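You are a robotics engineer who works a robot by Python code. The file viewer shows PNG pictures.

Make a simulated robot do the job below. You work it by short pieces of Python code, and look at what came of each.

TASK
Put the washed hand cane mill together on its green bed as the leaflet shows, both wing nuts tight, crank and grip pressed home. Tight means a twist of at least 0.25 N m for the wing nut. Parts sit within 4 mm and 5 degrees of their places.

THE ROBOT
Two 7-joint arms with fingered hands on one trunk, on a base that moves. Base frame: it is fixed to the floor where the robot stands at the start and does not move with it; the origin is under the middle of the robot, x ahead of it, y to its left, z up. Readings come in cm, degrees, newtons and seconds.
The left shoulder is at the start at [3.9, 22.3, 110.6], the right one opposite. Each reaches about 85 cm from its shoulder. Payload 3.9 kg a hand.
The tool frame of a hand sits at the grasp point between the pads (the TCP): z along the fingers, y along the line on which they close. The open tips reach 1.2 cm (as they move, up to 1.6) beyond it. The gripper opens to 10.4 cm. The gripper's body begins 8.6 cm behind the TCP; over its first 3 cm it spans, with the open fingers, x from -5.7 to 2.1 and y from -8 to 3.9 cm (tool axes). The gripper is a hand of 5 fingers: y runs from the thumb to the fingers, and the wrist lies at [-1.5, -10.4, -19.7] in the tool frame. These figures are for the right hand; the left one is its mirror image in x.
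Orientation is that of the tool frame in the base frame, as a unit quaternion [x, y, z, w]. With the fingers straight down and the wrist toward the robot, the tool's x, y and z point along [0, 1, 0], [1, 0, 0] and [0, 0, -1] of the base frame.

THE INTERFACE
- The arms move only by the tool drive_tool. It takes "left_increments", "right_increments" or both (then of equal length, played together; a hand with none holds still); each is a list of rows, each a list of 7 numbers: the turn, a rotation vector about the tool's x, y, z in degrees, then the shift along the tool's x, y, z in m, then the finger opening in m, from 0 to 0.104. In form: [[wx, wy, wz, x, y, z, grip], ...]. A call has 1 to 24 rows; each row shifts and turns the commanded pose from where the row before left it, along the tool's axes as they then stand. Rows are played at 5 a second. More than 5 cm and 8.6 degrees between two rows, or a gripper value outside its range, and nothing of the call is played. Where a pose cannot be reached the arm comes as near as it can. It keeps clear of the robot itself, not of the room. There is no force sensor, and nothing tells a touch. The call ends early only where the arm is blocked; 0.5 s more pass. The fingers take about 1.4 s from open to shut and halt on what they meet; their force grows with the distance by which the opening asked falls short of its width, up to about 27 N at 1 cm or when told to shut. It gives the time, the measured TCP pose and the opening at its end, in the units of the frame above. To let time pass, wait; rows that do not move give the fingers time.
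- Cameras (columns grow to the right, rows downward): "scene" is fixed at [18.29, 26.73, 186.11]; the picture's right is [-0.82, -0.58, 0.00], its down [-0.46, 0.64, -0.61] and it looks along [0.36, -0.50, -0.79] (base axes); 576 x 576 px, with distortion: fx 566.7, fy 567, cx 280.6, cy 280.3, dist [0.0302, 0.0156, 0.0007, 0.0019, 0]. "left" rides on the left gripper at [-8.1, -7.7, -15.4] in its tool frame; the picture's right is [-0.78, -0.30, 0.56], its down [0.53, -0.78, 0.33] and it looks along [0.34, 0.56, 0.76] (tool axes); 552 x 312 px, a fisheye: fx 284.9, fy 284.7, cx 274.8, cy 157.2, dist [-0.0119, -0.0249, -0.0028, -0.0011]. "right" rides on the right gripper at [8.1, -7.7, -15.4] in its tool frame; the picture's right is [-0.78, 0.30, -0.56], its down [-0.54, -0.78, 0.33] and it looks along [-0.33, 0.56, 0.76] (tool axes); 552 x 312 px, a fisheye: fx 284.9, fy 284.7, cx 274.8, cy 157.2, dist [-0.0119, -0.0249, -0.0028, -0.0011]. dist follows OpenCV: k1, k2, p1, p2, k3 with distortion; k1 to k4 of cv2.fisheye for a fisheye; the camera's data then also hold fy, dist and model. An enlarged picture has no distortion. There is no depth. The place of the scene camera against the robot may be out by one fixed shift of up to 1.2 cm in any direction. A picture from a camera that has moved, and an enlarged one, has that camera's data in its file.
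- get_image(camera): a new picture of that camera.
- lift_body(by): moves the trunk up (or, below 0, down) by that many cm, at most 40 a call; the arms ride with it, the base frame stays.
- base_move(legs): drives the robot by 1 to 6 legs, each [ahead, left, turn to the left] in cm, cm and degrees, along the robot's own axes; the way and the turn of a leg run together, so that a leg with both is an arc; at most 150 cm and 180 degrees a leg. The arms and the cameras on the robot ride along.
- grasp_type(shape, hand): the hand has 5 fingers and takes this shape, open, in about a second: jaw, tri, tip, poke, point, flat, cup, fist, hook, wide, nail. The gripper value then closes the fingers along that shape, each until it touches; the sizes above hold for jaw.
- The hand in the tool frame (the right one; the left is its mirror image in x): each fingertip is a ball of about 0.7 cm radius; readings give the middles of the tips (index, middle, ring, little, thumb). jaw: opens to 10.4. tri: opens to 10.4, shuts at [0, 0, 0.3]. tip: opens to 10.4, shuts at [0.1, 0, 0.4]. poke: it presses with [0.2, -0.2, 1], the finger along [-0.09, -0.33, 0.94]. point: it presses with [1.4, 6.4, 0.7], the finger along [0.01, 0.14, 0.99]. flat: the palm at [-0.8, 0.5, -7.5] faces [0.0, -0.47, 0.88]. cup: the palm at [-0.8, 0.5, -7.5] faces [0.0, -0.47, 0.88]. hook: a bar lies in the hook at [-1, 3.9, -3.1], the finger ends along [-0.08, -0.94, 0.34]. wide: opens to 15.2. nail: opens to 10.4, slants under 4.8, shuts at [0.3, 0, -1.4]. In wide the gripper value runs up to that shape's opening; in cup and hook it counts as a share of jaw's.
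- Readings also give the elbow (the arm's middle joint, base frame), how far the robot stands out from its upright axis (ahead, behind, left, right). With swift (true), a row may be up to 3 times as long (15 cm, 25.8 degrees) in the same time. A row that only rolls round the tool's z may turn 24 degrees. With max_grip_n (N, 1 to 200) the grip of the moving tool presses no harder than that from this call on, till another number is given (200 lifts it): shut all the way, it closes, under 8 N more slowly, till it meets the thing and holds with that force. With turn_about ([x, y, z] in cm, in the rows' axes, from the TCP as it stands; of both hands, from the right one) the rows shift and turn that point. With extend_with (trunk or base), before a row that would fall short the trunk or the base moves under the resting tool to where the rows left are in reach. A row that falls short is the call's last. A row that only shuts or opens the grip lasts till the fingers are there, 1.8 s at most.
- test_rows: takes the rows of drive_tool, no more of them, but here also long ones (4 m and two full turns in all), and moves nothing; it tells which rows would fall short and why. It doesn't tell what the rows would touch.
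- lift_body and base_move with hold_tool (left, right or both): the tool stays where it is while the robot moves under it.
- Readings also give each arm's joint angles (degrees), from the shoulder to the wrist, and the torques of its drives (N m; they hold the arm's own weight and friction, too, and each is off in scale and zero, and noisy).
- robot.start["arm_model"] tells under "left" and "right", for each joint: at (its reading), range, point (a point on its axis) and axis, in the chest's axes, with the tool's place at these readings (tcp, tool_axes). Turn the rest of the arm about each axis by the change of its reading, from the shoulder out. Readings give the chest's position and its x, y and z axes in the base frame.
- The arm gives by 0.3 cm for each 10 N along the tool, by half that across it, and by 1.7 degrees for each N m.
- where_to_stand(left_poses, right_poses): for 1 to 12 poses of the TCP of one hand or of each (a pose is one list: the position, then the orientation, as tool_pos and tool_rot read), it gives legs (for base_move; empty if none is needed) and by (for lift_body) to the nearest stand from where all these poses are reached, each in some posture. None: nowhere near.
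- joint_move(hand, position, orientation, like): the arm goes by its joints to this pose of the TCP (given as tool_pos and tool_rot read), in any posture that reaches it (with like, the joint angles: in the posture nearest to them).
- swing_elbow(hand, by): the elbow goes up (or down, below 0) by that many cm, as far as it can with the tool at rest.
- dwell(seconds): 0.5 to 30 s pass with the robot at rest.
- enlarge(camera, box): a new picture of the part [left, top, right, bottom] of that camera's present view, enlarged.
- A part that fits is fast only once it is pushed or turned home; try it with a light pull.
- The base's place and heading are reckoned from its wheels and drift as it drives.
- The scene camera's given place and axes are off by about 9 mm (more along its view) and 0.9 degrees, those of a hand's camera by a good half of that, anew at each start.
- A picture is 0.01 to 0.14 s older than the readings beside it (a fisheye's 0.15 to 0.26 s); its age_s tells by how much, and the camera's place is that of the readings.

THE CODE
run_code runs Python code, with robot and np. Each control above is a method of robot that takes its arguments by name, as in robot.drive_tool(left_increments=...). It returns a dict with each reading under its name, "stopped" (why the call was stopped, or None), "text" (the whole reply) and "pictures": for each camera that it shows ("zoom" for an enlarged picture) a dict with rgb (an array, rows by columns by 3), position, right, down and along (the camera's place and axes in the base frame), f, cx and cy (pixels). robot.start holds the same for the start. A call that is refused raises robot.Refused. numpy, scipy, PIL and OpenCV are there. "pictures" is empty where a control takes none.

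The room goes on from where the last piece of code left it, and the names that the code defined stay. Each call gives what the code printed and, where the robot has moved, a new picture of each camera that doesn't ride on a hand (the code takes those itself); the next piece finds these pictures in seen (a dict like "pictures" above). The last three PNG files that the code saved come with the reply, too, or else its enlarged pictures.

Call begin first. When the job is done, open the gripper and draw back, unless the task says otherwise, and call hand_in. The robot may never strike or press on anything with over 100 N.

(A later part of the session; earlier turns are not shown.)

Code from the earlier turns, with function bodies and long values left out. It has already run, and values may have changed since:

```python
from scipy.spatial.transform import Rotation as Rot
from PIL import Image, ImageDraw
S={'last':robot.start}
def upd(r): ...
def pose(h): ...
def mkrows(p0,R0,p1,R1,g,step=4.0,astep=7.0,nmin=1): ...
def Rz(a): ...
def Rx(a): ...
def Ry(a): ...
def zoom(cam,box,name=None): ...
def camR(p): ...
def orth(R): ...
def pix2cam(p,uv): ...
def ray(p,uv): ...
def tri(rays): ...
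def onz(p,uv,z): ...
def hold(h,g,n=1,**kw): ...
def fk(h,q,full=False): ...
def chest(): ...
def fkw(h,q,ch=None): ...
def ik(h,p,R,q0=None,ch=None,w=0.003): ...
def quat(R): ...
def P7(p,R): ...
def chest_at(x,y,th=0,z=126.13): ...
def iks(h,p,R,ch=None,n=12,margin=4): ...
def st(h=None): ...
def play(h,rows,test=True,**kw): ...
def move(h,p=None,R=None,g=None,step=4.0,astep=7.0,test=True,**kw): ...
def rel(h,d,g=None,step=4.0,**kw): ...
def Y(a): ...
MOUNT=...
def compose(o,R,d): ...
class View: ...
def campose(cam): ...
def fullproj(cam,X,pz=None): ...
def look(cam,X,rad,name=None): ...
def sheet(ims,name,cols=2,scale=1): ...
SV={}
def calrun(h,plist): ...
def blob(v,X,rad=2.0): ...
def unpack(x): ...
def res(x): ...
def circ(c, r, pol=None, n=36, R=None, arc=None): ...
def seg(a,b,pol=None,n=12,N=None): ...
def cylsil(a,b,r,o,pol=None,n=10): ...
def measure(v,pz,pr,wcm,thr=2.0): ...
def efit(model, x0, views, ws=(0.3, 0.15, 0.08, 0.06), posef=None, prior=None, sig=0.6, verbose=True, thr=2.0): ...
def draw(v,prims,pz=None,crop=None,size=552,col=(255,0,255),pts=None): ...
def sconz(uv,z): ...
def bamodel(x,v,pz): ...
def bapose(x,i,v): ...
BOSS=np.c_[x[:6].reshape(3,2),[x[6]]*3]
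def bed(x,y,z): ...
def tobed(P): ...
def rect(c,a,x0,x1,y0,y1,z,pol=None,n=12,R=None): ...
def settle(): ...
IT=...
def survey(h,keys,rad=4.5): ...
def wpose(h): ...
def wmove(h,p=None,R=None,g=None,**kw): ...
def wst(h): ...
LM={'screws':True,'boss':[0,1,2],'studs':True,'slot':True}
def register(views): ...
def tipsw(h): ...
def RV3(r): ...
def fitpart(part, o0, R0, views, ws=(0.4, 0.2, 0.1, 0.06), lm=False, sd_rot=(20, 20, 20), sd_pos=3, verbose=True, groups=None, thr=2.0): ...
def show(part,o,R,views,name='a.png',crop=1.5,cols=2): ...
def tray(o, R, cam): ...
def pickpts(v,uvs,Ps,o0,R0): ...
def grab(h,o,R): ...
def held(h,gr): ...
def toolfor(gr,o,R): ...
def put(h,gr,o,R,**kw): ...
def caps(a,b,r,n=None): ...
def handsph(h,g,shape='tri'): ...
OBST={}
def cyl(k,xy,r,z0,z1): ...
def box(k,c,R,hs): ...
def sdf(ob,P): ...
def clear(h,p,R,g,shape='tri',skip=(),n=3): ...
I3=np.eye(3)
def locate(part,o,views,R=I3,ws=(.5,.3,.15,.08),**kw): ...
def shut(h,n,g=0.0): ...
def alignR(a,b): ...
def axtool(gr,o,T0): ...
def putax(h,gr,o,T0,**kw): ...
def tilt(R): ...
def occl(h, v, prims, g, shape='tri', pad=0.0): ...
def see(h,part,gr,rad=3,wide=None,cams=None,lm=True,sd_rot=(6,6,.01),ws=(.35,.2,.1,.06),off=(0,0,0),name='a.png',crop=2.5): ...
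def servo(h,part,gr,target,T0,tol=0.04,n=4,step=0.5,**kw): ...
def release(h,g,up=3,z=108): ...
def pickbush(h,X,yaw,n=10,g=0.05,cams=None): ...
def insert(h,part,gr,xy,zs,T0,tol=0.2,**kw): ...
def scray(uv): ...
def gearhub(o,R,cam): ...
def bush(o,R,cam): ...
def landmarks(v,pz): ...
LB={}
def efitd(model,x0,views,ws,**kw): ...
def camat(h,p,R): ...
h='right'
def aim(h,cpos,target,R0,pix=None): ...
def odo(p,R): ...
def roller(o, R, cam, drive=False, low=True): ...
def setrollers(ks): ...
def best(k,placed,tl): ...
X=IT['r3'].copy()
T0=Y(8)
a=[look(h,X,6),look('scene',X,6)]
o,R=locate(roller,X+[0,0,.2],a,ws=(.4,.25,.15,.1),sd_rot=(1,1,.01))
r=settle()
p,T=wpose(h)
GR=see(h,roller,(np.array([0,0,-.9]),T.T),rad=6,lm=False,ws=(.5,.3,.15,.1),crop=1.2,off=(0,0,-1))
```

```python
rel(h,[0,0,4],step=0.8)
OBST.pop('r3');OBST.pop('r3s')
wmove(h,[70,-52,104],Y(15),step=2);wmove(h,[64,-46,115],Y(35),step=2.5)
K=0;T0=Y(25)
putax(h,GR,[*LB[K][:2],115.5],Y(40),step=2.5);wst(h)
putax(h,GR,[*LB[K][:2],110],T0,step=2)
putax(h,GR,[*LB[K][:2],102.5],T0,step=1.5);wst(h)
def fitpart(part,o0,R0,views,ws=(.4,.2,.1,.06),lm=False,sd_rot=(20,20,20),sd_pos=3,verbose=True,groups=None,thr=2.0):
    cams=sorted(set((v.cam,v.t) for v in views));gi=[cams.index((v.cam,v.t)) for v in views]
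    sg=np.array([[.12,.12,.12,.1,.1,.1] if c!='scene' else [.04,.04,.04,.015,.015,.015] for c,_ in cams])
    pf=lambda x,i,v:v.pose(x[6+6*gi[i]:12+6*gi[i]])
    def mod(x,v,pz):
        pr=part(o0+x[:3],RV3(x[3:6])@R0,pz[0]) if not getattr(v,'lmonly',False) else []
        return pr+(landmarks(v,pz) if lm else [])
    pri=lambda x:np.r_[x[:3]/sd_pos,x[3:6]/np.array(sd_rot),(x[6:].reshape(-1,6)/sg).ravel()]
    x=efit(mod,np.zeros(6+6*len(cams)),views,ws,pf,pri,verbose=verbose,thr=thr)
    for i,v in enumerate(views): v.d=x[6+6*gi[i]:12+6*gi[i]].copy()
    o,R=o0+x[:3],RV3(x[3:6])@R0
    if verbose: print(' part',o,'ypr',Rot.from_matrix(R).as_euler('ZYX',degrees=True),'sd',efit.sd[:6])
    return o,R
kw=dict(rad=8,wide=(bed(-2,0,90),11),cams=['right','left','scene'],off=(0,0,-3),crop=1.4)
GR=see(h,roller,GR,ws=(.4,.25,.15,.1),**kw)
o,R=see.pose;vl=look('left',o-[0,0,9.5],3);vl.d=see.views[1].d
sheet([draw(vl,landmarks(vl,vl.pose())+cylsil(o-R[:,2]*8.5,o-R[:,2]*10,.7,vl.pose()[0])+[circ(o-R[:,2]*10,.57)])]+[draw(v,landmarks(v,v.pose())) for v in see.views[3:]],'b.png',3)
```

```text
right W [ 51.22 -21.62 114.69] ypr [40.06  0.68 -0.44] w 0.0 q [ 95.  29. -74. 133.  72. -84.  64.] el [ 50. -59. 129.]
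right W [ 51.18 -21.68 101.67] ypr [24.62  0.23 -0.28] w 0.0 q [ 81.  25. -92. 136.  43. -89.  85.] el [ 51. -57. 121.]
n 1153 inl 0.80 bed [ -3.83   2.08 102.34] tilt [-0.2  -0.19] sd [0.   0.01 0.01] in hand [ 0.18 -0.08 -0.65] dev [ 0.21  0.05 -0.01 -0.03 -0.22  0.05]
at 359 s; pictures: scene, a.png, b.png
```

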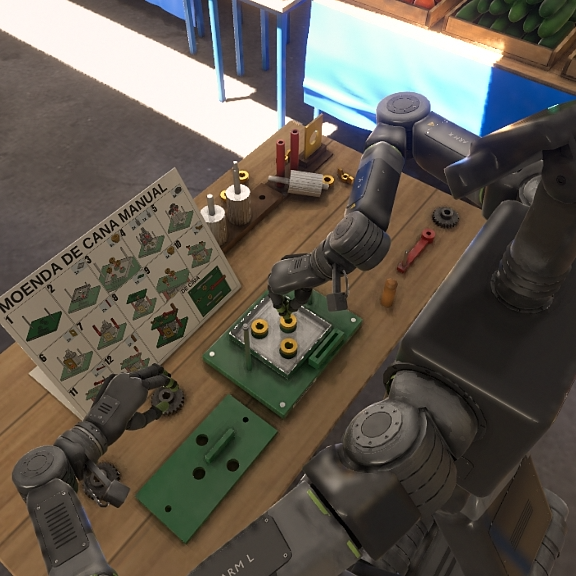

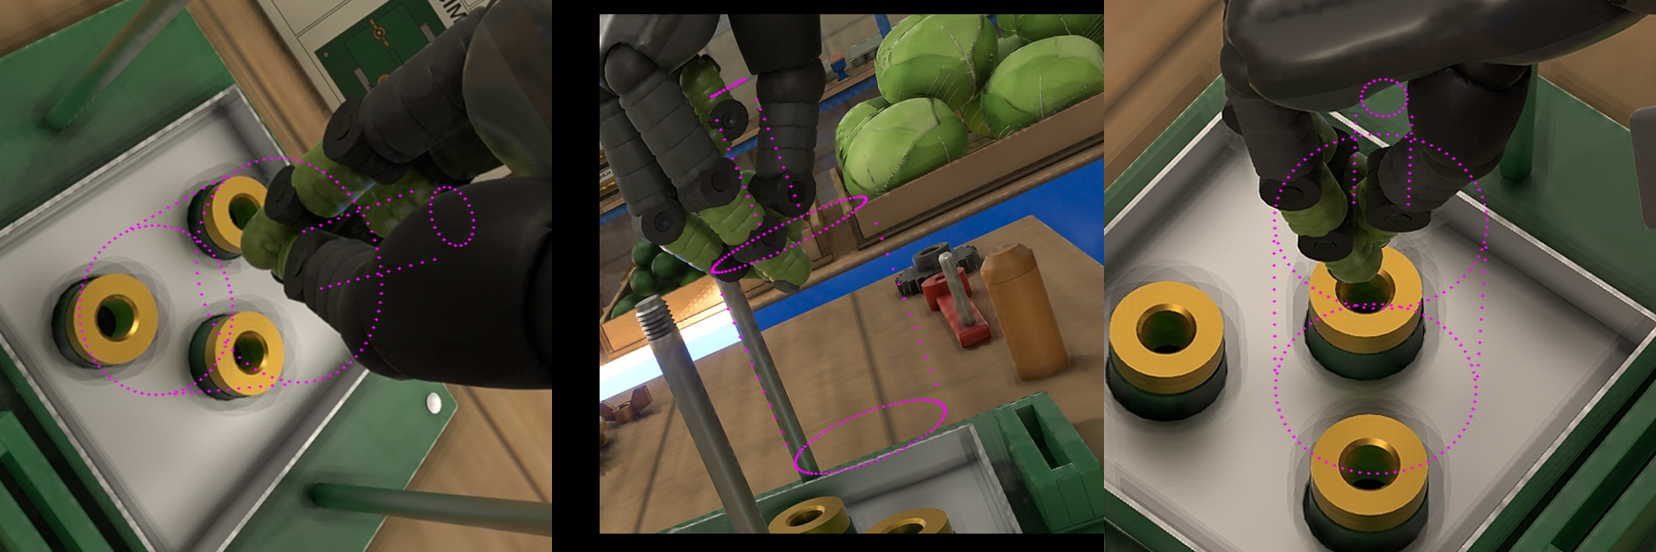

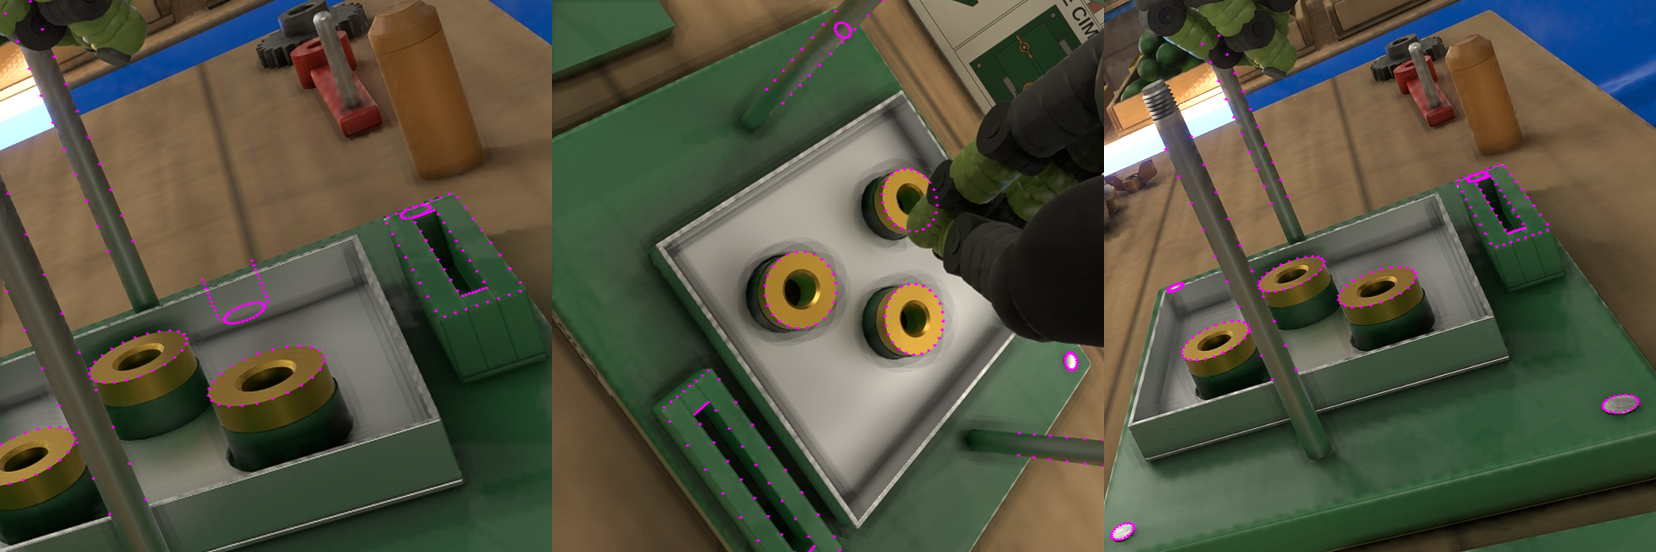

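```python
print(S['last']['right_fingertips'])
wmove(h,[56,-24,112],Y(30),0.075);wmove(h,[64,-50,112],Y(15));wmove(h,[68,-64,108],Y(10));settle()
X=sconz((305,183),88.8);print(X)
a=[look('scene',X,10),look(h,X,10)]
sheet(a,'a.png');LYV=a
```

```text
[[0.69, 0.44, 0.42], [-1.21, 0.16, 0.23], [-2.52, -0.52, -6.51], [-3.62, -0.55, -7.04], [-0.1, 0.53, 0.0]]
[ 76.03 -62.98  88.8 ]
at 365 s; pictures: scene, a.png
```

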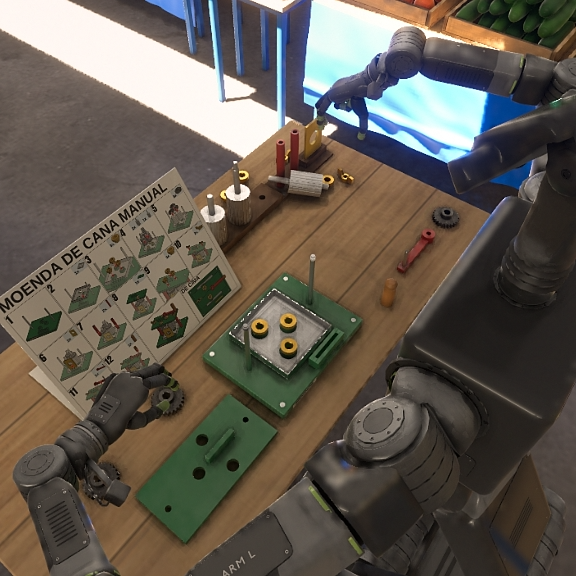

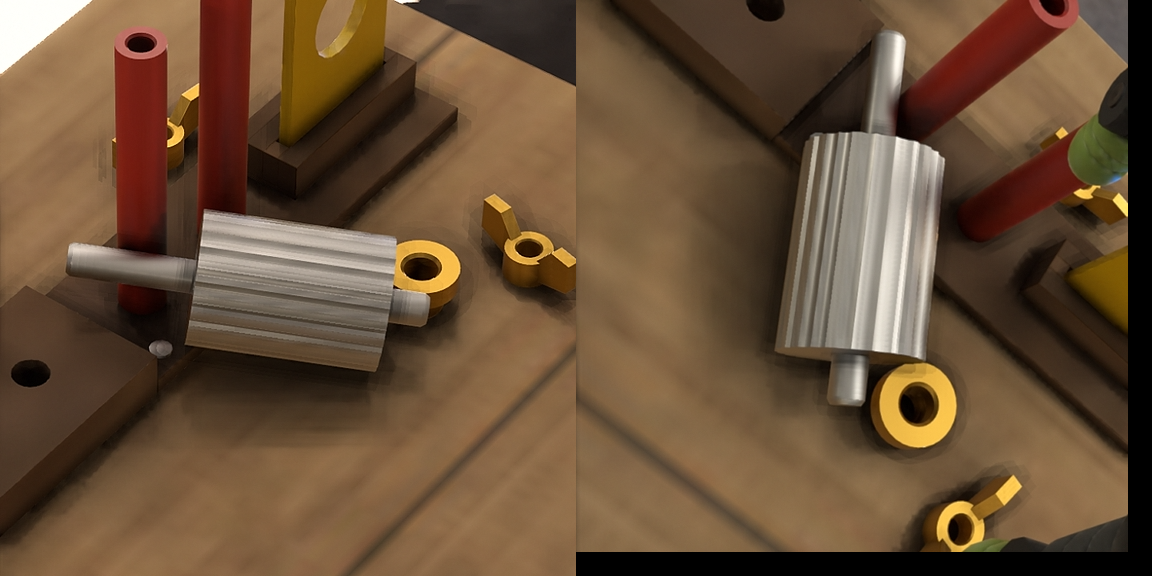

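```python
a=LYV
Pt,e1=tri([a[0].ray((70,260)),a[1].ray((890-576,38))]);Pb,e2=tri([a[0].ray((426,310)),a[1].ray((846-576,398))]);print(Pt,Pb,e1,e2,np.linalg.norm(Pt-Pb))
z=(Pt-Pb)/np.linalg.norm(Pt-Pb);R0=alignR(np.array([0,0,1.]),z)
def rolly(o,R,cam):
    z=R[:,2];return cylsil(o+z*.5,o+z*4.8,.7,cam,None,12)+cylsil(o-z*.5,o-z*7.5,2.77,cam,None,12)+cylsil(o-z*8.5,o-z*9.6,.7,cam,None,6)+[circ(o,2.745,None,48,R),circ(o-z*8,2.745,None,48,R)]
o,R=fitpart(rolly,Pt-z*5.2,R0,a,ws=(.3,.2,.1));print(R[:,2],np.degrees(np.arctan2(R[1,2],R[0,2])),o-8*R[:,2]);LYO=(o,R)
ob,_=locate(bush,a[0].onz((422,268),88.2),a);IT['b3']=ob
def spacer_top(o,R,cam): return [circ(o,.9,('R',1),32,R),circ(o,.52,('R',-1),24,R)]
X,e_=tri([a[0].ray((141,43)),a[1].ray((1056-576,8))]);print('s1',X,e_)
sheet([draw(v,rolly(o,R,v.pose()[0])+bush(ob,I3,0)) for v in a],'a.png')
v=SV['sp'];Image.fromarray(v.rgb).save('b.png')
```

```text
[ 83.27 -57.5   90.48] [ 70.6  -65.01  89.03] [0.02442257566554681, 0.024422575665562333] [0.09976117565229707, 0.09976117565231818] 14.800746029127675
fit n 281 inl 0.85 med px 0.27
 part [ 78.87 -60.18  89.92] ypr [-52.17  47.06 -80.76] sd [0.06 0.07 0.07 4.51 2.67 0.55]
[0.85 0.51 0.11] 31.040535315765833 [ 72.05 -64.28  89.05]
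fit n 203 inl 0.88 med px 0.07
 part [ 72.56 -67.83  88.28] ypr [-0. -0.  0.] sd [0.07 0.09 0.1  0.01 0.01 0.01]
s1 [ 82.17 -61.    99.82] [0.005660669804113565, 0.005660669804138838]
at 365 s; pictures: a.png, b.png
```

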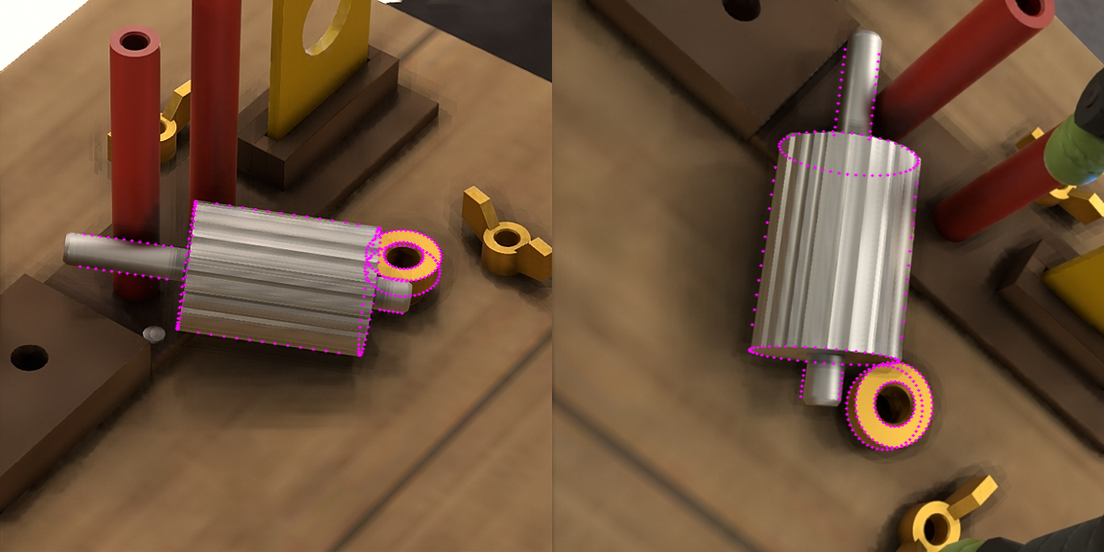

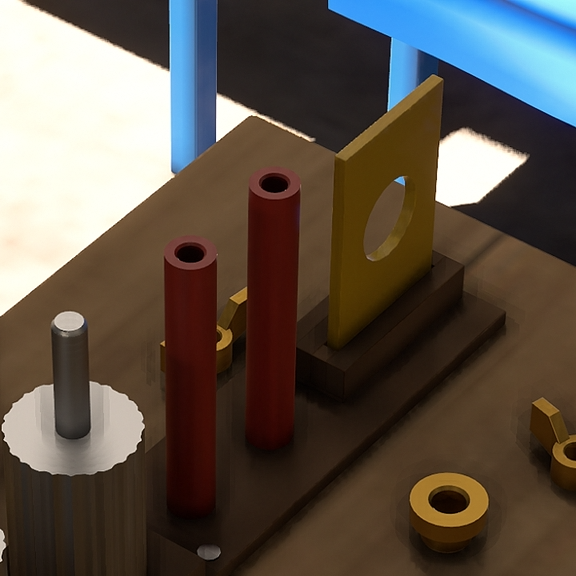

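```python
def torq(h,n=8):
    return np.mean([upd(robot.dwell(seconds=0.5))[h+'_joint torques'] for _ in range(n)],0)
def jac(h):
    q=np.array(S['last'][h+'_joint angles'],float);P,R=fkw(h,q);J=[]
    for i in range(7):
        d=q.copy();d[i]+=.01;P2,R2=fkw(h,d);J.append(np.r_[(P2-P)/100,Rot.from_matrix(R2@R.T).as_rotvec()]/np.radians(.01))
    return np.array(J).T
X=IT['r1'].copy();T0=Y(5)
print(clear(h,[*X[:2],95.3],T0,7.3,skip=['r1']))
wmove(h,[70,-48,111],T0,0.075);wmove(h,[78,-38,111],T0);wmove(h,[X[0],X[1],105],T0);settle()
a=[look(h,X,6),look('scene',X,6)];o,R=locate(roller,X+[0,0,.2],a,ws=(.4,.25,.15,.1),sd_rot=(1,1,.01))
wmove(h,[o[0],o[1],98.5],T0,step=1.2);wmove(h,[o[0],o[1],o[2]-1.6],T0,step=0.7);rel(h,[0,0,0.3]);wst(h)
t0=torq(h);shut(h,200);t1=torq(h);print(S['last']['right_fingertips'],S['last']['right_grip_width'])
rel(h,[0,0,0.9],step=0.3);t2=torq(h)
J=jac(h);print(t0,t1,t2,J[2],'weight N',(t2-t0)@J[2]/(J[2]@J[2]),sep='\n')
p,T=wpose(h);GR=(np.array([0,0,-1.2]),T.T)
for i in range(3):
    GR=see(h,roller,GR,rad=6,lm=False,ws=(.5,.3,.15,.1),crop=1.2,off=(0,0,-1));print(S['last']['time_s'],S['last']['right_grip_width']);upd(robot.dwell(seconds=5))
```

```text
[(1.1, 'r1s', (-3.0, 0.0, -4.0)), (2.4, 'r2s', (-4.0, -0.0, -10.0)), (2.5, 'r2', (-4.0, -0.0, -4.0))]
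fit n 303 inl 0.74 med px 0.47
 part [ 82.33 -35.73  96.54] ypr [ 0.   -0.09 -0.23] sd [0.06 0.06 0.07 0.06 0.06 0.01]
right W [ 82.17 -35.63  95.08] ypr [ 4.59 -0.01  0.16] w 7.46 q [ 73.  29. -83.  75.  48. -58.  50.] el [ 49. -58. 118.]
grip 4.45 [[0.91, 3.24, 0.42], [-0.95, 3.34, 0.35], [-2.55, -0.71, -6.2], [-3.59, -0.77, -6.79], [0.01, -3.02, 0.32]]
[[0.91, 3.24, 0.42], [-0.95, 3.34, 0.35], [-2.46, -0.39, -6.58], [-3.69, -0.55, -7.12], [-0.02, -2.96, 0.29]] 4.36
[16.42  0.12  9.01  1.83 -0.35  0.48 -0.02]
[17.25  0.04  9.76  1.73 -0.53  0.88  0.02]
[19.83 -0.1  12.16  2.5  -0.6   1.02  0.03]
[ 0.61 -0.02  0.37  0.09 -0.06  0.08  0.01]
weight N
6.389259185522921
n 221 inl 0.67 bed [ 27.92 -11.3   97.38] tilt [-0.06 -0.35] sd [0.07 0.07 0.08] in hand [-0.15 -0.01 -1.23] dev [ 0.09  0.07 -0.04 -0.04 -0.   -0.01]
390.1 4.31
n 220 inl 0.66 bed [ 27.92 -11.29  97.38] tilt [-0.06 -0.39] sd [0.07 0.07 0.08] in hand [-0.13 -0.02 -1.23] dev [ 0.08  0.07 -0.05 -0.03 -0.   -0.  ]
395.7 4.31
n 219 inl 0.66 bed [ 27.92 -11.3   97.37] tilt [-0.05 -0.39] sd [0.07 0.07 0.08] in hand [-0.14 -0.01 -1.23] dev [ 0.09  0.07 -0.04 -0.04 -0.   -0.01]
401.3 4.31
at 406 s; pictures: scene, a.png
```

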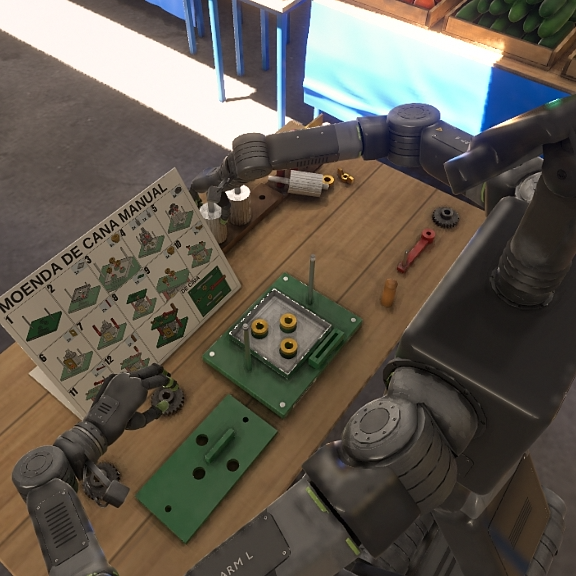

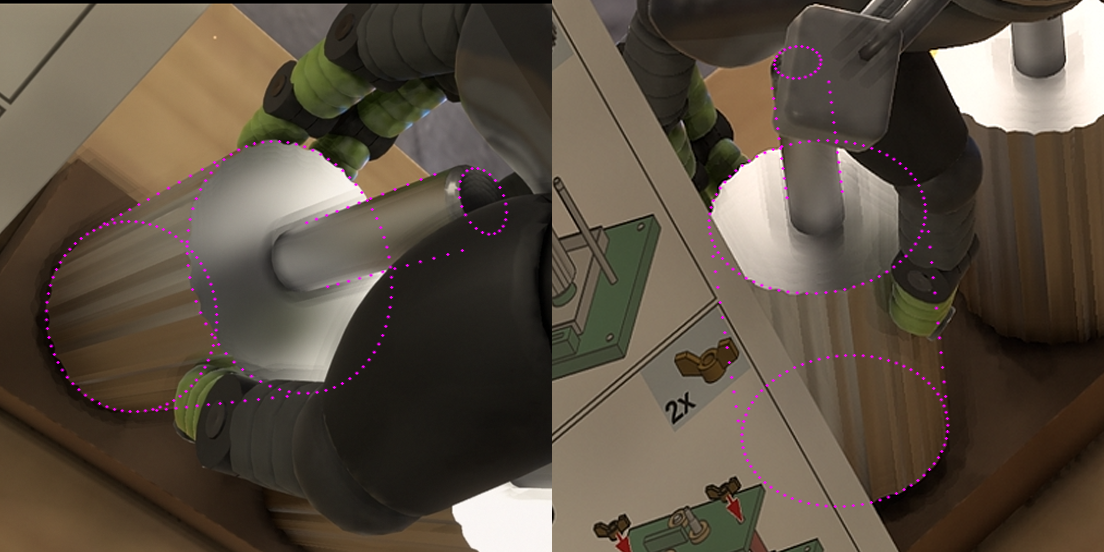

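```python
def incam(h,o):
    oc,Rc=see.views[0].pose();Rm=MOUNT[h][1];return MOUNT[h][0]+Rm@(Rc.T@(o-oc))
print(incam(h,see.pose[0]))
rows=[[0,0,0,0,0,-0.006,0.0],[0,0,0,0,0,0.006,0.0]]*8
play(h,rows)
GR=see(h,roller,GR,rad=6,lm=False,ws=(.5,.3,.15,.1),crop=1.2,off=(0,0,-1));print(incam(h,see.pose[0]),S['last']['right_grip_width'],S['last']['right_fingertips'])
rows=[[0,0,3,0,0,0,0.0],[0,0,-3,0,0,0,0.0]]*4
play(h,rows)
GR=see(h,roller,GR,rad=6,lm=False,ws=(.5,.3,.15,.1),crop=1.2,off=(0,0,-1));print(incam(h,see.pose[0]),S['last']['right_grip_width'],S['last']['right_fingertips'])
```

```text
[-0.09  0.   -1.5 ]
n 229 inl 0.68 bed [ 27.89 -11.39  97.31] tilt [ 0.25 -0.94] sd [0.07 0.07 0.08] in hand [-0.17  0.01 -1.09] dev [ 0.09  0.04 -0.04 -0.07  0.03 -0.05]
[-0.11  0.02 -1.48] 4.3 [[0.91, 3.24, 0.42], [-0.89, 3.3, 0.35], [-2.46, -0.39, -6.58], [-3.69, -0.55, -7.12], [-0.01, -3.04, 0.26]]
n 222 inl 0.71 bed [ 27.91 -11.43  97.39] tilt [ 0.62 -1.12] sd [0.07 0.06 0.08] in hand [-0.06  0.01 -1.19] dev [ 0.06  0.07 -0.04 -0.15  0.07 -0.13]
[-0.12  0.01 -1.48] 4.3 [[0.91, 3.24, 0.42], [-0.89, 3.3, 0.35], [-2.46, -0.39, -6.58], [-3.69, -0.55, -7.12], [-0.01, -3.04, 0.26]]
at 413 s; pictures: scene, a.png
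```

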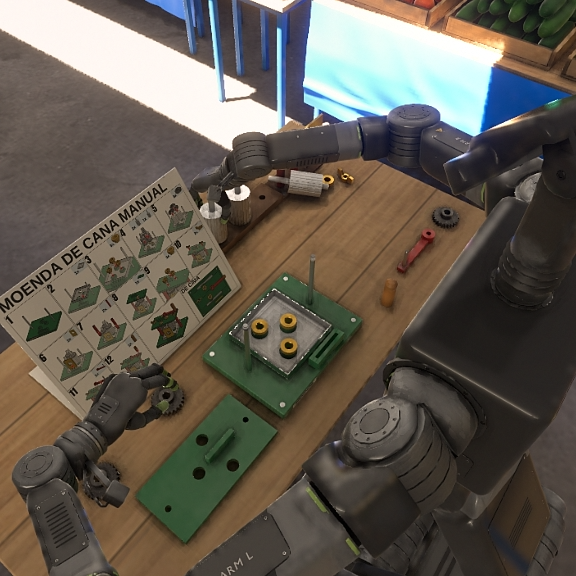

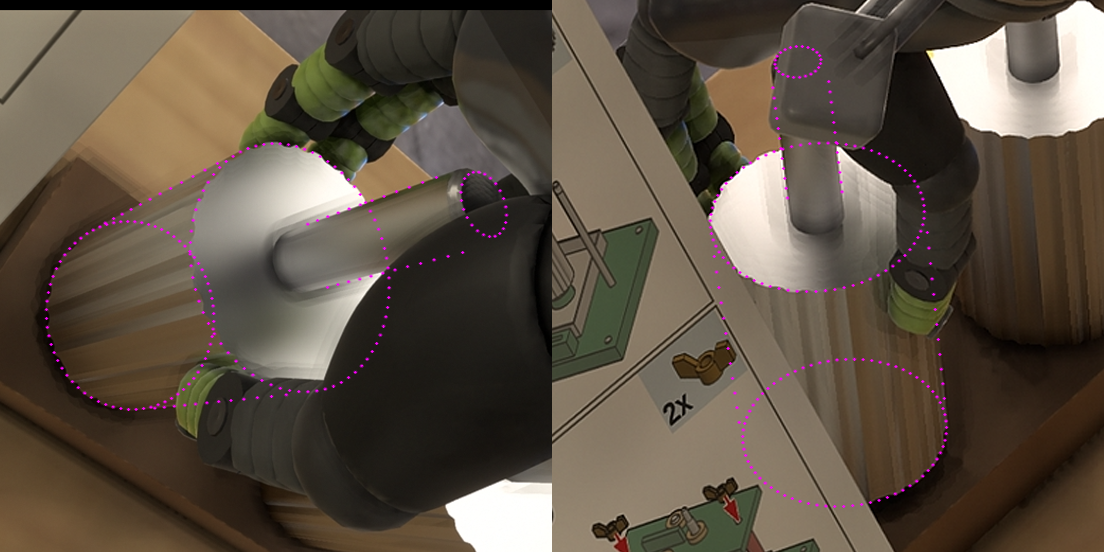

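```python
def inhand(h,part,gr,rad=6,off=(0,0,-1),ws=(.4,.2,.1),sd_rot=(8,8,.01)):
    settle();o,R=held(h,gr);v=look(h,o+off,rad)
    f=lambda x,vv,pz:part(o+x[:3],RV3(x[3:])@R,pz[0])
    x=efit(f,np.zeros(6),[v],ws,prior=lambda x:x/np.r_[1,1,1,sd_rot],verbose=False)
    o2,R2=o+x[:3],RV3(x[3:])@R;oc,Rc=v.pose();Rm=MOUNT[h][1]
    oi=MOUNT[h][0]+Rm@(Rc.T@(o2-oc));ai=np.degrees(Rm@Rc.T@R2[:,2])[:2]
    print('  t',S['last']['time_s'],'w',S['last'][h+'_grip_width'],'inl %.2f'%efit.inl,'in hand',oi,'axis',ai);inhand.v=v;inhand.pose=(o2,R2)
    return grab(h,o2,R2),oi,efit.inl
def carry(h,part,gr,pts,step=1.0,astep=3.0,wmin=3,**kw):
    _,o0,_=inhand(h,part,gr,**kw)
    for p,T in pts:
        putax(h,gr,p,T,step=step,astep=astep)
        gr,oi,inl=inhand(h,part,gr,**kw)
        if S['last'][h+'_grip_width']<wmin or np.linalg.norm(oi-o0)>0.4 or inl<0.3:
            Image.fromarray(draw(inhand.v,part(*inhand.pose,inhand.v.pose()[0]))).save('a.png');raise RuntimeError('slip')
    return gr
OBST.pop('r1');OBST.pop('r1s')
o=see.pose[0]
GR=carry(h,roller,GR,[([o[0],o[1],99.6],T0),([79,-36.3,99.6],T0),([74,-38,99.6],T0),([68,-41,99.6],Y(15))],step=0.6)
```

```text
t 413.7 w 4.3 inl 0.64 in hand [-0.12  0.02 -1.47] axis [-0.86 -0.35]
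  t 415.5 w 4.3 inl 0.69 in hand [-0.13  0.02 -1.46] axis [-1.05 -0.35]
  t 417.8 w 4.27 inl 0.67 in hand [-0.09  0.01 -1.47] axis [-1.28 -0.39]
  t 420.7 w 4.28 inl 0.63 in hand [-0.11  0.01 -1.44] axis [-1.33 -0.44]
  t 424.2 w 4.27 inl 0.74 in hand [-0.15  0.03 -1.42] axis [-1.31 -0.3 ]
at 424 s; pictures: scene, 748_zoom.png, 752_zoom.png, 756_zoom.png
```

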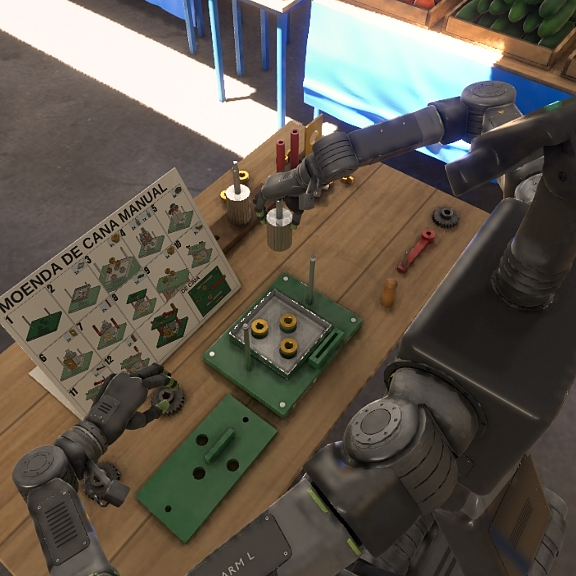

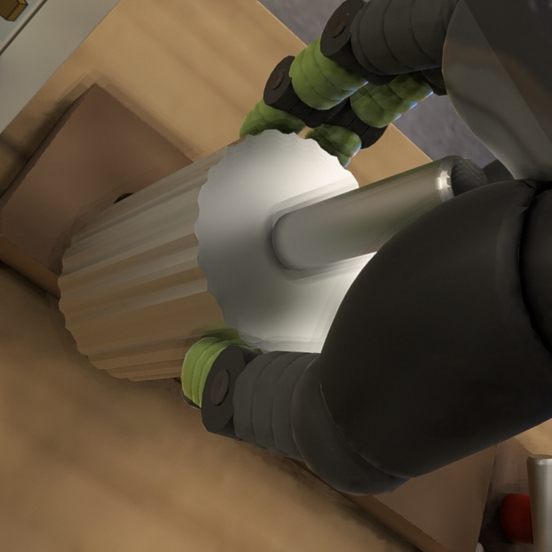

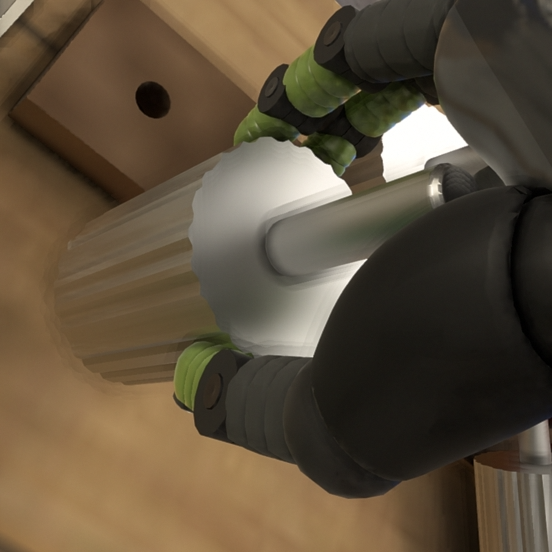

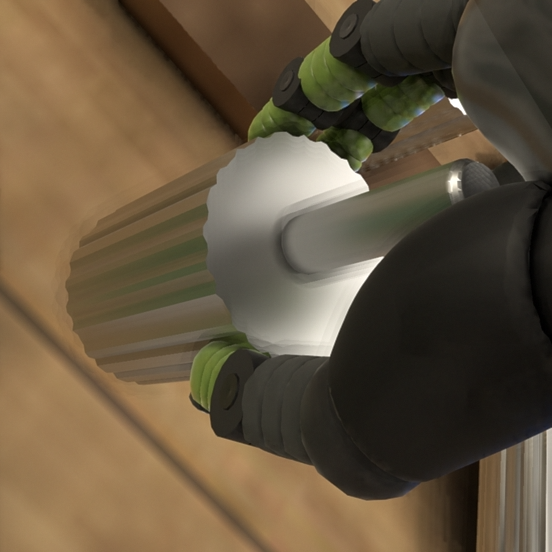

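```python
K=0;T0=Y(25)
pts=[([66,-38,102.3],Y(15)),([63.5,-30,102.3],Y(20)),([58,-23.5,102.3],T0),([*LB[K][:2],102.3],T0)]
for p,T in pts: print(clear(h,*axtool(GR,p,T),5.4,n=2))
GR=carry(h,roller,GR,pts,step=0.7)
def rollerL(o,R,cam,drive=False):
    z=R[:,2];return roller(o,R,cam,drive)+(cylsil(o-z*8.9,o-z*9.55,.7,cam,None,6) if cam[2]-o[2]<12 else [])
kw=dict(rad=8,wide=(bed(-2,0,90),11),cams=['right','left','scene'],off=(0,0,-3),crop=1.4)
GR=see(h,rollerL,GR,ws=(.4,.25,.15,.1),**kw)
def tipview():
    o,R=see.pose;vl=look('left',o-[0,0,9.5],3);vl.d=see.views[1].d
    return draw(vl,landmarks(vl,vl.pose())+cylsil(o-R[:,2]*8.5,o-R[:,2]*9.6,.7,vl.pose()[0])+[circ(o-R[:,2]*9.75,.57)])
sheet([tipview()],'b.png')
```

```text
[(7.2, 'stud1', (0.0, -4.0, -6.0)), (8.6, 'leaflet', (1.0, 5.0, -1.0))]
[(3.7, 'stud1', (0.0, -4.0, -2.0)), (7.9, 'leaflet', (-1.0, 5.0, -1.0))]
[(7.0, 'stud1', (0.0, -4.0, -2.0)), (8.0, 'stud0', (1.0, 3.0, 0.0))]
[(3.5, 'stud0', (1.0, 5.0, -2.0)), (7.8, 'stud1', (-4.0, -0.0, -4.0))]
  t 424.8 w 4.27 inl 0.72 in hand [-0.15  0.02 -1.43] axis [-1.3  -0.35]
  t 427.5 w 4.24 inl 0.57 in hand [-0.19  0.06 -1.37] axis [-1.51  0.01]
  t 431.1 w 4.29 inl 0.68 in hand [-0.11 -0.01 -1.43] axis [-1.31 -0.56]
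  t 434.5 w 4.29 inl 0.65 in hand [-0.09 -0.02 -1.43] axis [-1.41 -0.61]
  t 437.7 w 4.29 inl 0.69 in hand [-0.11 -0.03 -1.46] axis [-1.24 -0.62]
n 1170 inl 0.76 bed [ -3.43   2.17 102.06] tilt [0.23 0.06] sd [0.   0.01 0.01] in hand [-0.3   0.05 -0.81] dev [ 0.03  0.01  0.22 -0.07 -0.08 -0.03]
at 438 s; pictures: scene, a.png, b.png
```

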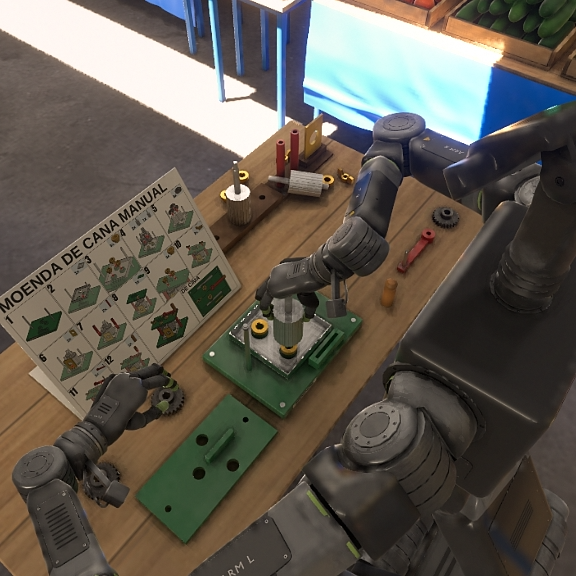

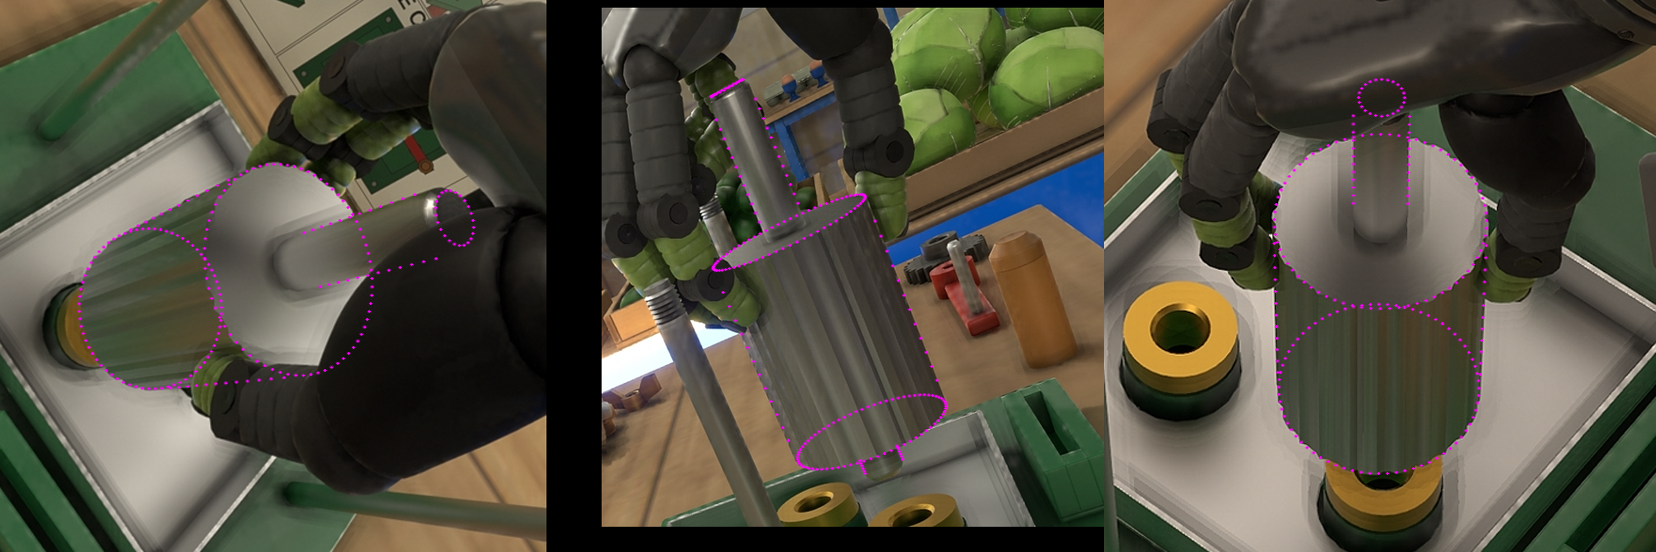

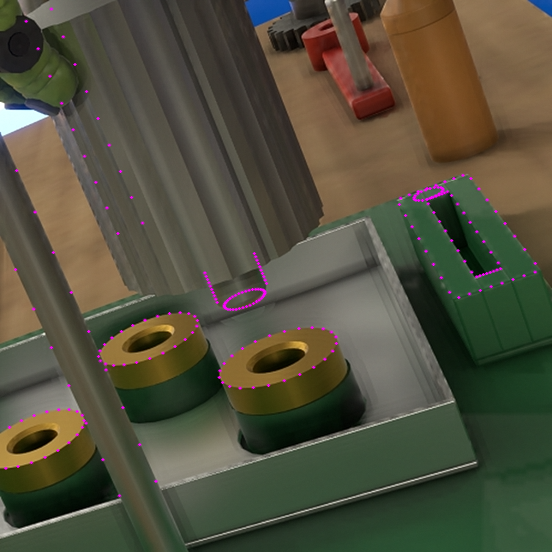

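```python
def servo(h,part,gr,target,T0,tol=0.05,n=4,step=0.4,L=0,tt=1.2,**kw):
    for i in range(n):
        putax(h,gr,target,T0,step=step);gr=see(h,part,gr,**kw);o,R=see.pose;e=(o-L*R[:,2]-target)[:2];print('   err',e)
        if np.linalg.norm(e)<tol and np.abs(tilt(R)).max()<tt: break
    return gr
GR=servo(h,rollerL,GR,np.r_[LB[K][:2],100.45],T0,tol=0.08,L=9.7,**kw)
GR,ok=insert(h,rollerL,GR,LB[K],[99.5],T0,**kw)
sheet([tipview()],'b.png')
```

```text
n 1148 inl 0.76 bed [ -3.69   2.17 100.49] tilt [-0.03 -0.22] sd [0.   0.01 0.01] in hand [-0.26  0.21 -0.92] dev [ 0.05  0.06  0.15 -0.05 -0.13  0.04]
   err [-0.    0.03]
n 1126 inl 0.74 bed [-3.71  2.21 99.56] tilt [-0.1   0.08] sd [0.   0.01 0.01] in hand [-0.2   0.25 -0.93] dev [ 0.06  0.11  0.02 -0.09 -0.06  0.01]
at 442 s; pictures: scene, a.png, b.png
```

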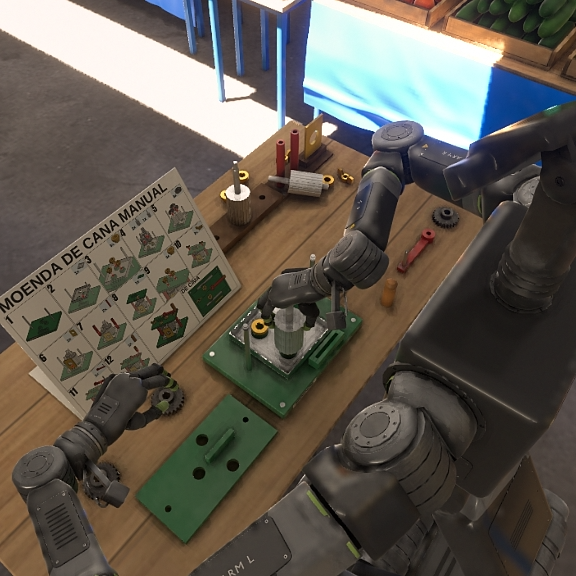

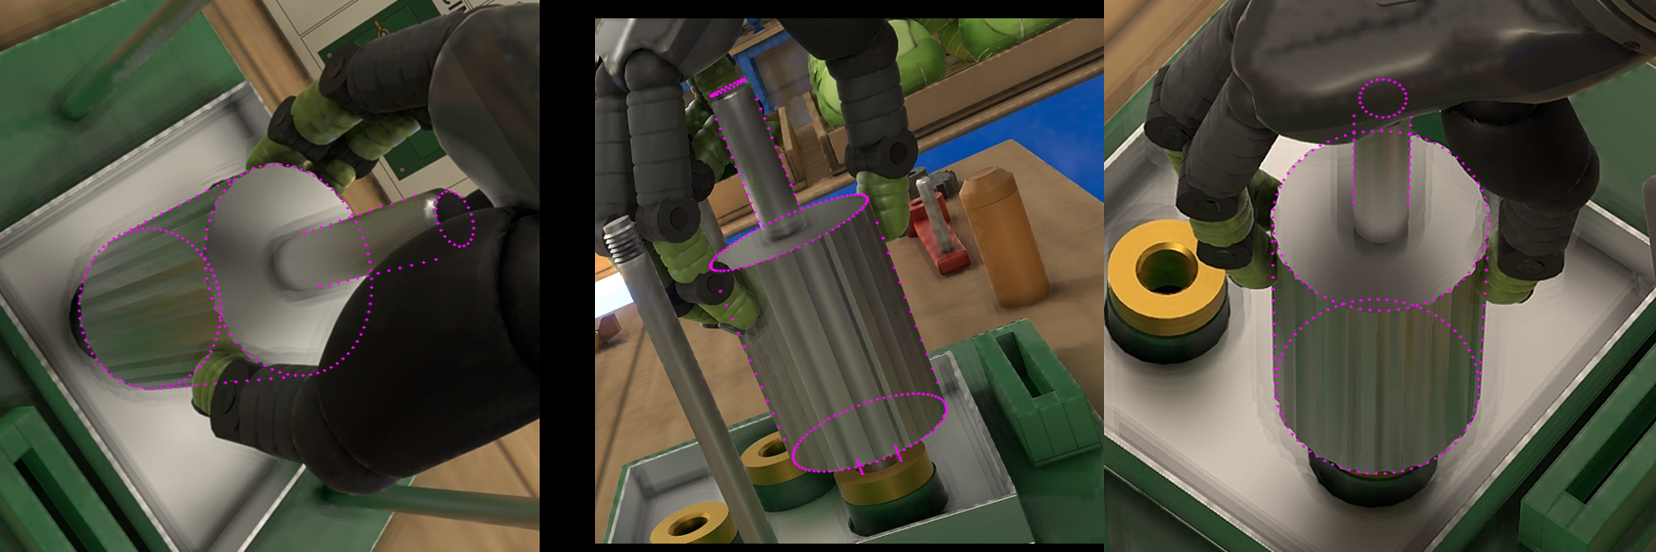

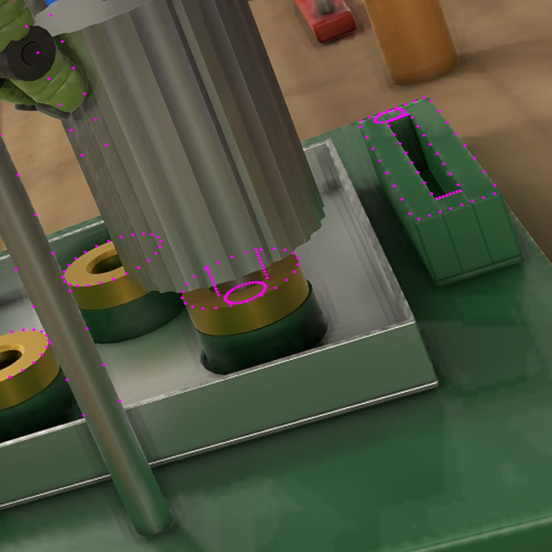

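```python
LM['bush'].pop(0)
GR,ok=insert(h,rollerL,GR,LB[K],[98.8,98.28],T0,**kw)
if ok:
    hold(h,0.048);hold(h,0.056);hold(h,0.068,2)
    rel(h,[0,0,3],step=0.8);rel(h,[0,0,7],step=1.5);setrollers([0])
    wmove(h,[58,-26,112],Y(25),step=2);wmove(h,[66,-42,112],Y(20));settle()
    a=[look(c,bed(-3.7,2.2,96),9) for c in ['left','scene']];w=look('left',bed(-2,0,90),11);w.lmonly=True
    o,R=fitpart(roller,np.r_[LB[0][:2],98.3],I3,a+[w],ws=(.3,.15,.1),lm=True,sd_rot=(3,3,.01));print(tobed(o),tilt(R));show(roller,o,R,a,crop=1.3)
```

```text
n 1070 inl 0.77 bed [-3.63  2.15 98.72] tilt [ 0.13 -0.29] sd [0.   0.01 0.01] in hand [-0.31  0.28 -0.87] dev [ 0.14 -0.01  0.16 -0.17  0.11  0.32]
n 1085 inl 0.75 bed [-3.68  2.12 98.34] tilt [ 0.25 -0.16] sd [0.   0.01 0.01] in hand [-0.33  0.12 -0.95] dev [ 0.03  0.05  0.17 -0.1  -0.09  0.01]
fit n 828 inl 0.84 med px 0.36
 part [ 51.18 -21.46  98.3 ] ypr [0.   0.02 0.13] sd [0.   0.01 0.01 0.04 0.03 0.01]
[[-3.67  2.16 98.3 ]] [ 0.02 -0.13]
at 455 s; pictures: scene, a.png
```

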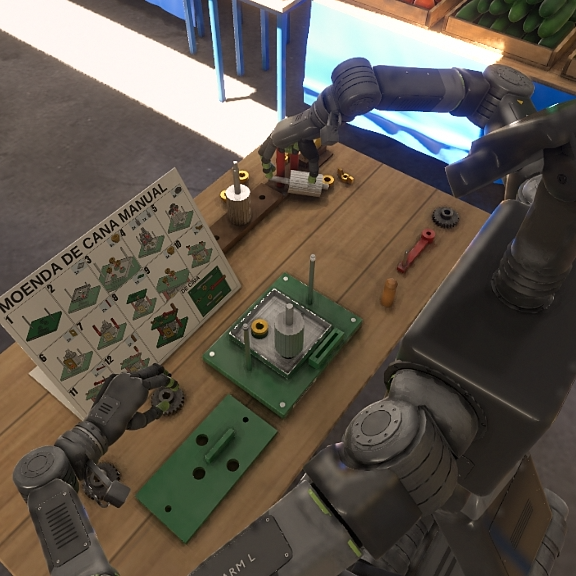

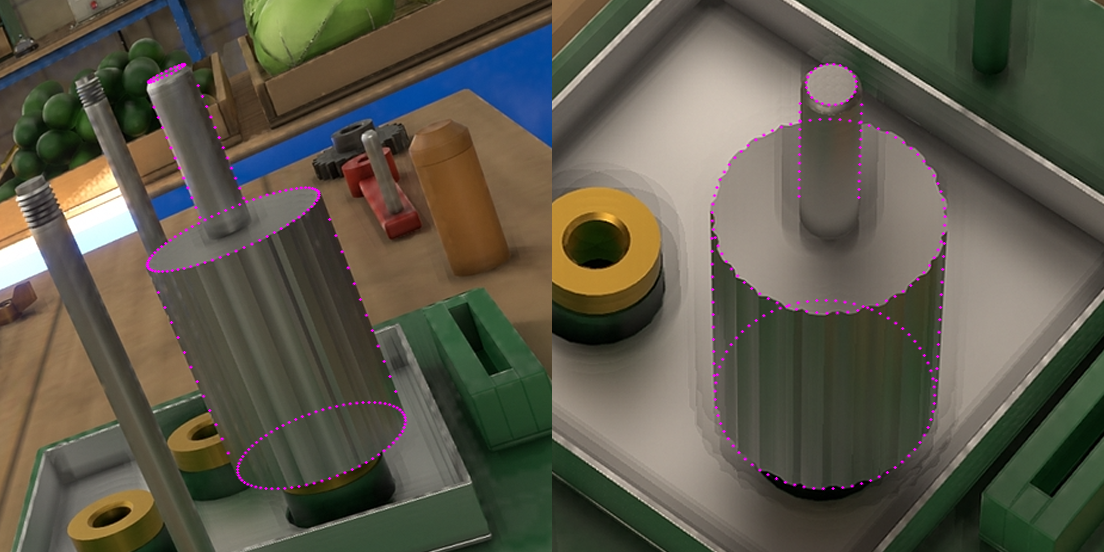

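```python
OBST['s1']=('c',np.array([82.17,-61.0]),.9,86,99.9);OBST['s2']=('c',np.array([82.0,-66.6]),.9,86,99.9)
X=IT['r2'].copy()
for yaw in (0,10,20,30): print(yaw,clear(h,[*X[:2],95.1],Y(yaw)@Ry(20),7.3,skip=['r2']))
for yaw in (10,20,30,40,50): print(yaw,[clear(h,[*LB[2][:2],97.1+dz],Y(yaw)@Ry(20),6.8,n=2) for dz in (0,3)])
T0=Y(10)@Ry(20)
wmove(h,[76,-44,112],T0,0.075);wmove(h,[X[0],X[1],109],T0);settle();wst(h)
drv=lambda o,R,cam:roller(o,R,cam,True)
a=[look(h,X+[0,0,2],7),look('scene',X+[0,0,2],8)];o,R=locate(drv,X+[0,0,.2],a,ws=(.4,.25,.15,.1),sd_rot=(1,1,.01));show(drv,o,R,a,crop=1.2)
```

```text
0 [(0.7, 'r2s', (0.0, 1.0, -10.0)), (7.6, 's1', (-4.0, 1.0, -10.0)), (13.0, 's2', (-4.0, 0.0, -10.0))]
10 [(0.7, 'r2s', (0.0, 1.0, -10.0)), (7.7, 's1', (-4.0, -1.0, -11.0)), (12.9, 's2', (-3.0, -2.0, -12.0))]
20 [(0.7, 'r2s', (0.0, 1.0, -10.0)), (7.6, 's1', (-3.0, -3.0, -12.0)), (12.4, 's2', (-2.0, -6.0, -15.0))]
30 [(0.7, 'r2s', (0.0, 1.0, -10.0)), (7.5, 's1', (-3.0, -5.0, -13.0)), (11.8, 's2', (-2.0, -6.0, -15.0))]
10 [[(0.3, 'stud1', (-4.0, 0.0, -10.0)), (1.8, 'R0', (0.0, -4.0, 0.0))], [(0.7, 'stud1', (-4.0, -1.0, -6.0)), (2.2, 'R0', (0.0, -4.0, 0.0))]]
20 [[(0.8, 'stud1', (-4.0, -1.0, -11.0)), (2.5, 'R0', (0.0, -4.0, 0.0))], [(1.3, 'stud1', (-4.0, -1.0, -6.0)), (2.8, 'R0', (0.0, -4.0, 0.0))]]
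30 [[(1.5, 'stud1', (-3.0, -2.0, -11.0)), (3.1, 'R0', (0.0, -4.0, 0.0))], [(2.1, 'stud1', (-4.0, -1.0, -6.0)), (3.4, 'R0', (0.0, -4.0, 0.0))]]
40 [[(1.2, 'stud1', (0.0, -4.0, -8.0)), (2.7, 'R0', (1.0, 4.0, 0.0))], [(2.0, 'stud1', (0.0, -4.0, -6.0)), (3.1, 'R0', (1.0, 4.0, 0.0))]]
50 [[(0.9, 'stud1', (0.0, -4.0, -7.0)), (2.0, 'R0', (1.0, 4.0, 0.0))], [(1.5, 'stud1', (0.0, -4.0, -6.0)), (2.5, 'R0', (1.0, 4.0, 0.0))]]
right W [ 82.43 -44.53 109.26] ypr [10.08 -0.12 19.78] w 7.62 q [ 76.  42. -62.  72.  81. -63.  20.] el [ 46. -65. 121.]
fit n 308 inl 0.62 med px 0.58
 part [ 81.97 -44.22  96.65] ypr [0.   0.03 0.17] sd [0.06 0.06 0.07 0.06 0.05 0.01]
at 458 s; pictures: scene, a.png
```

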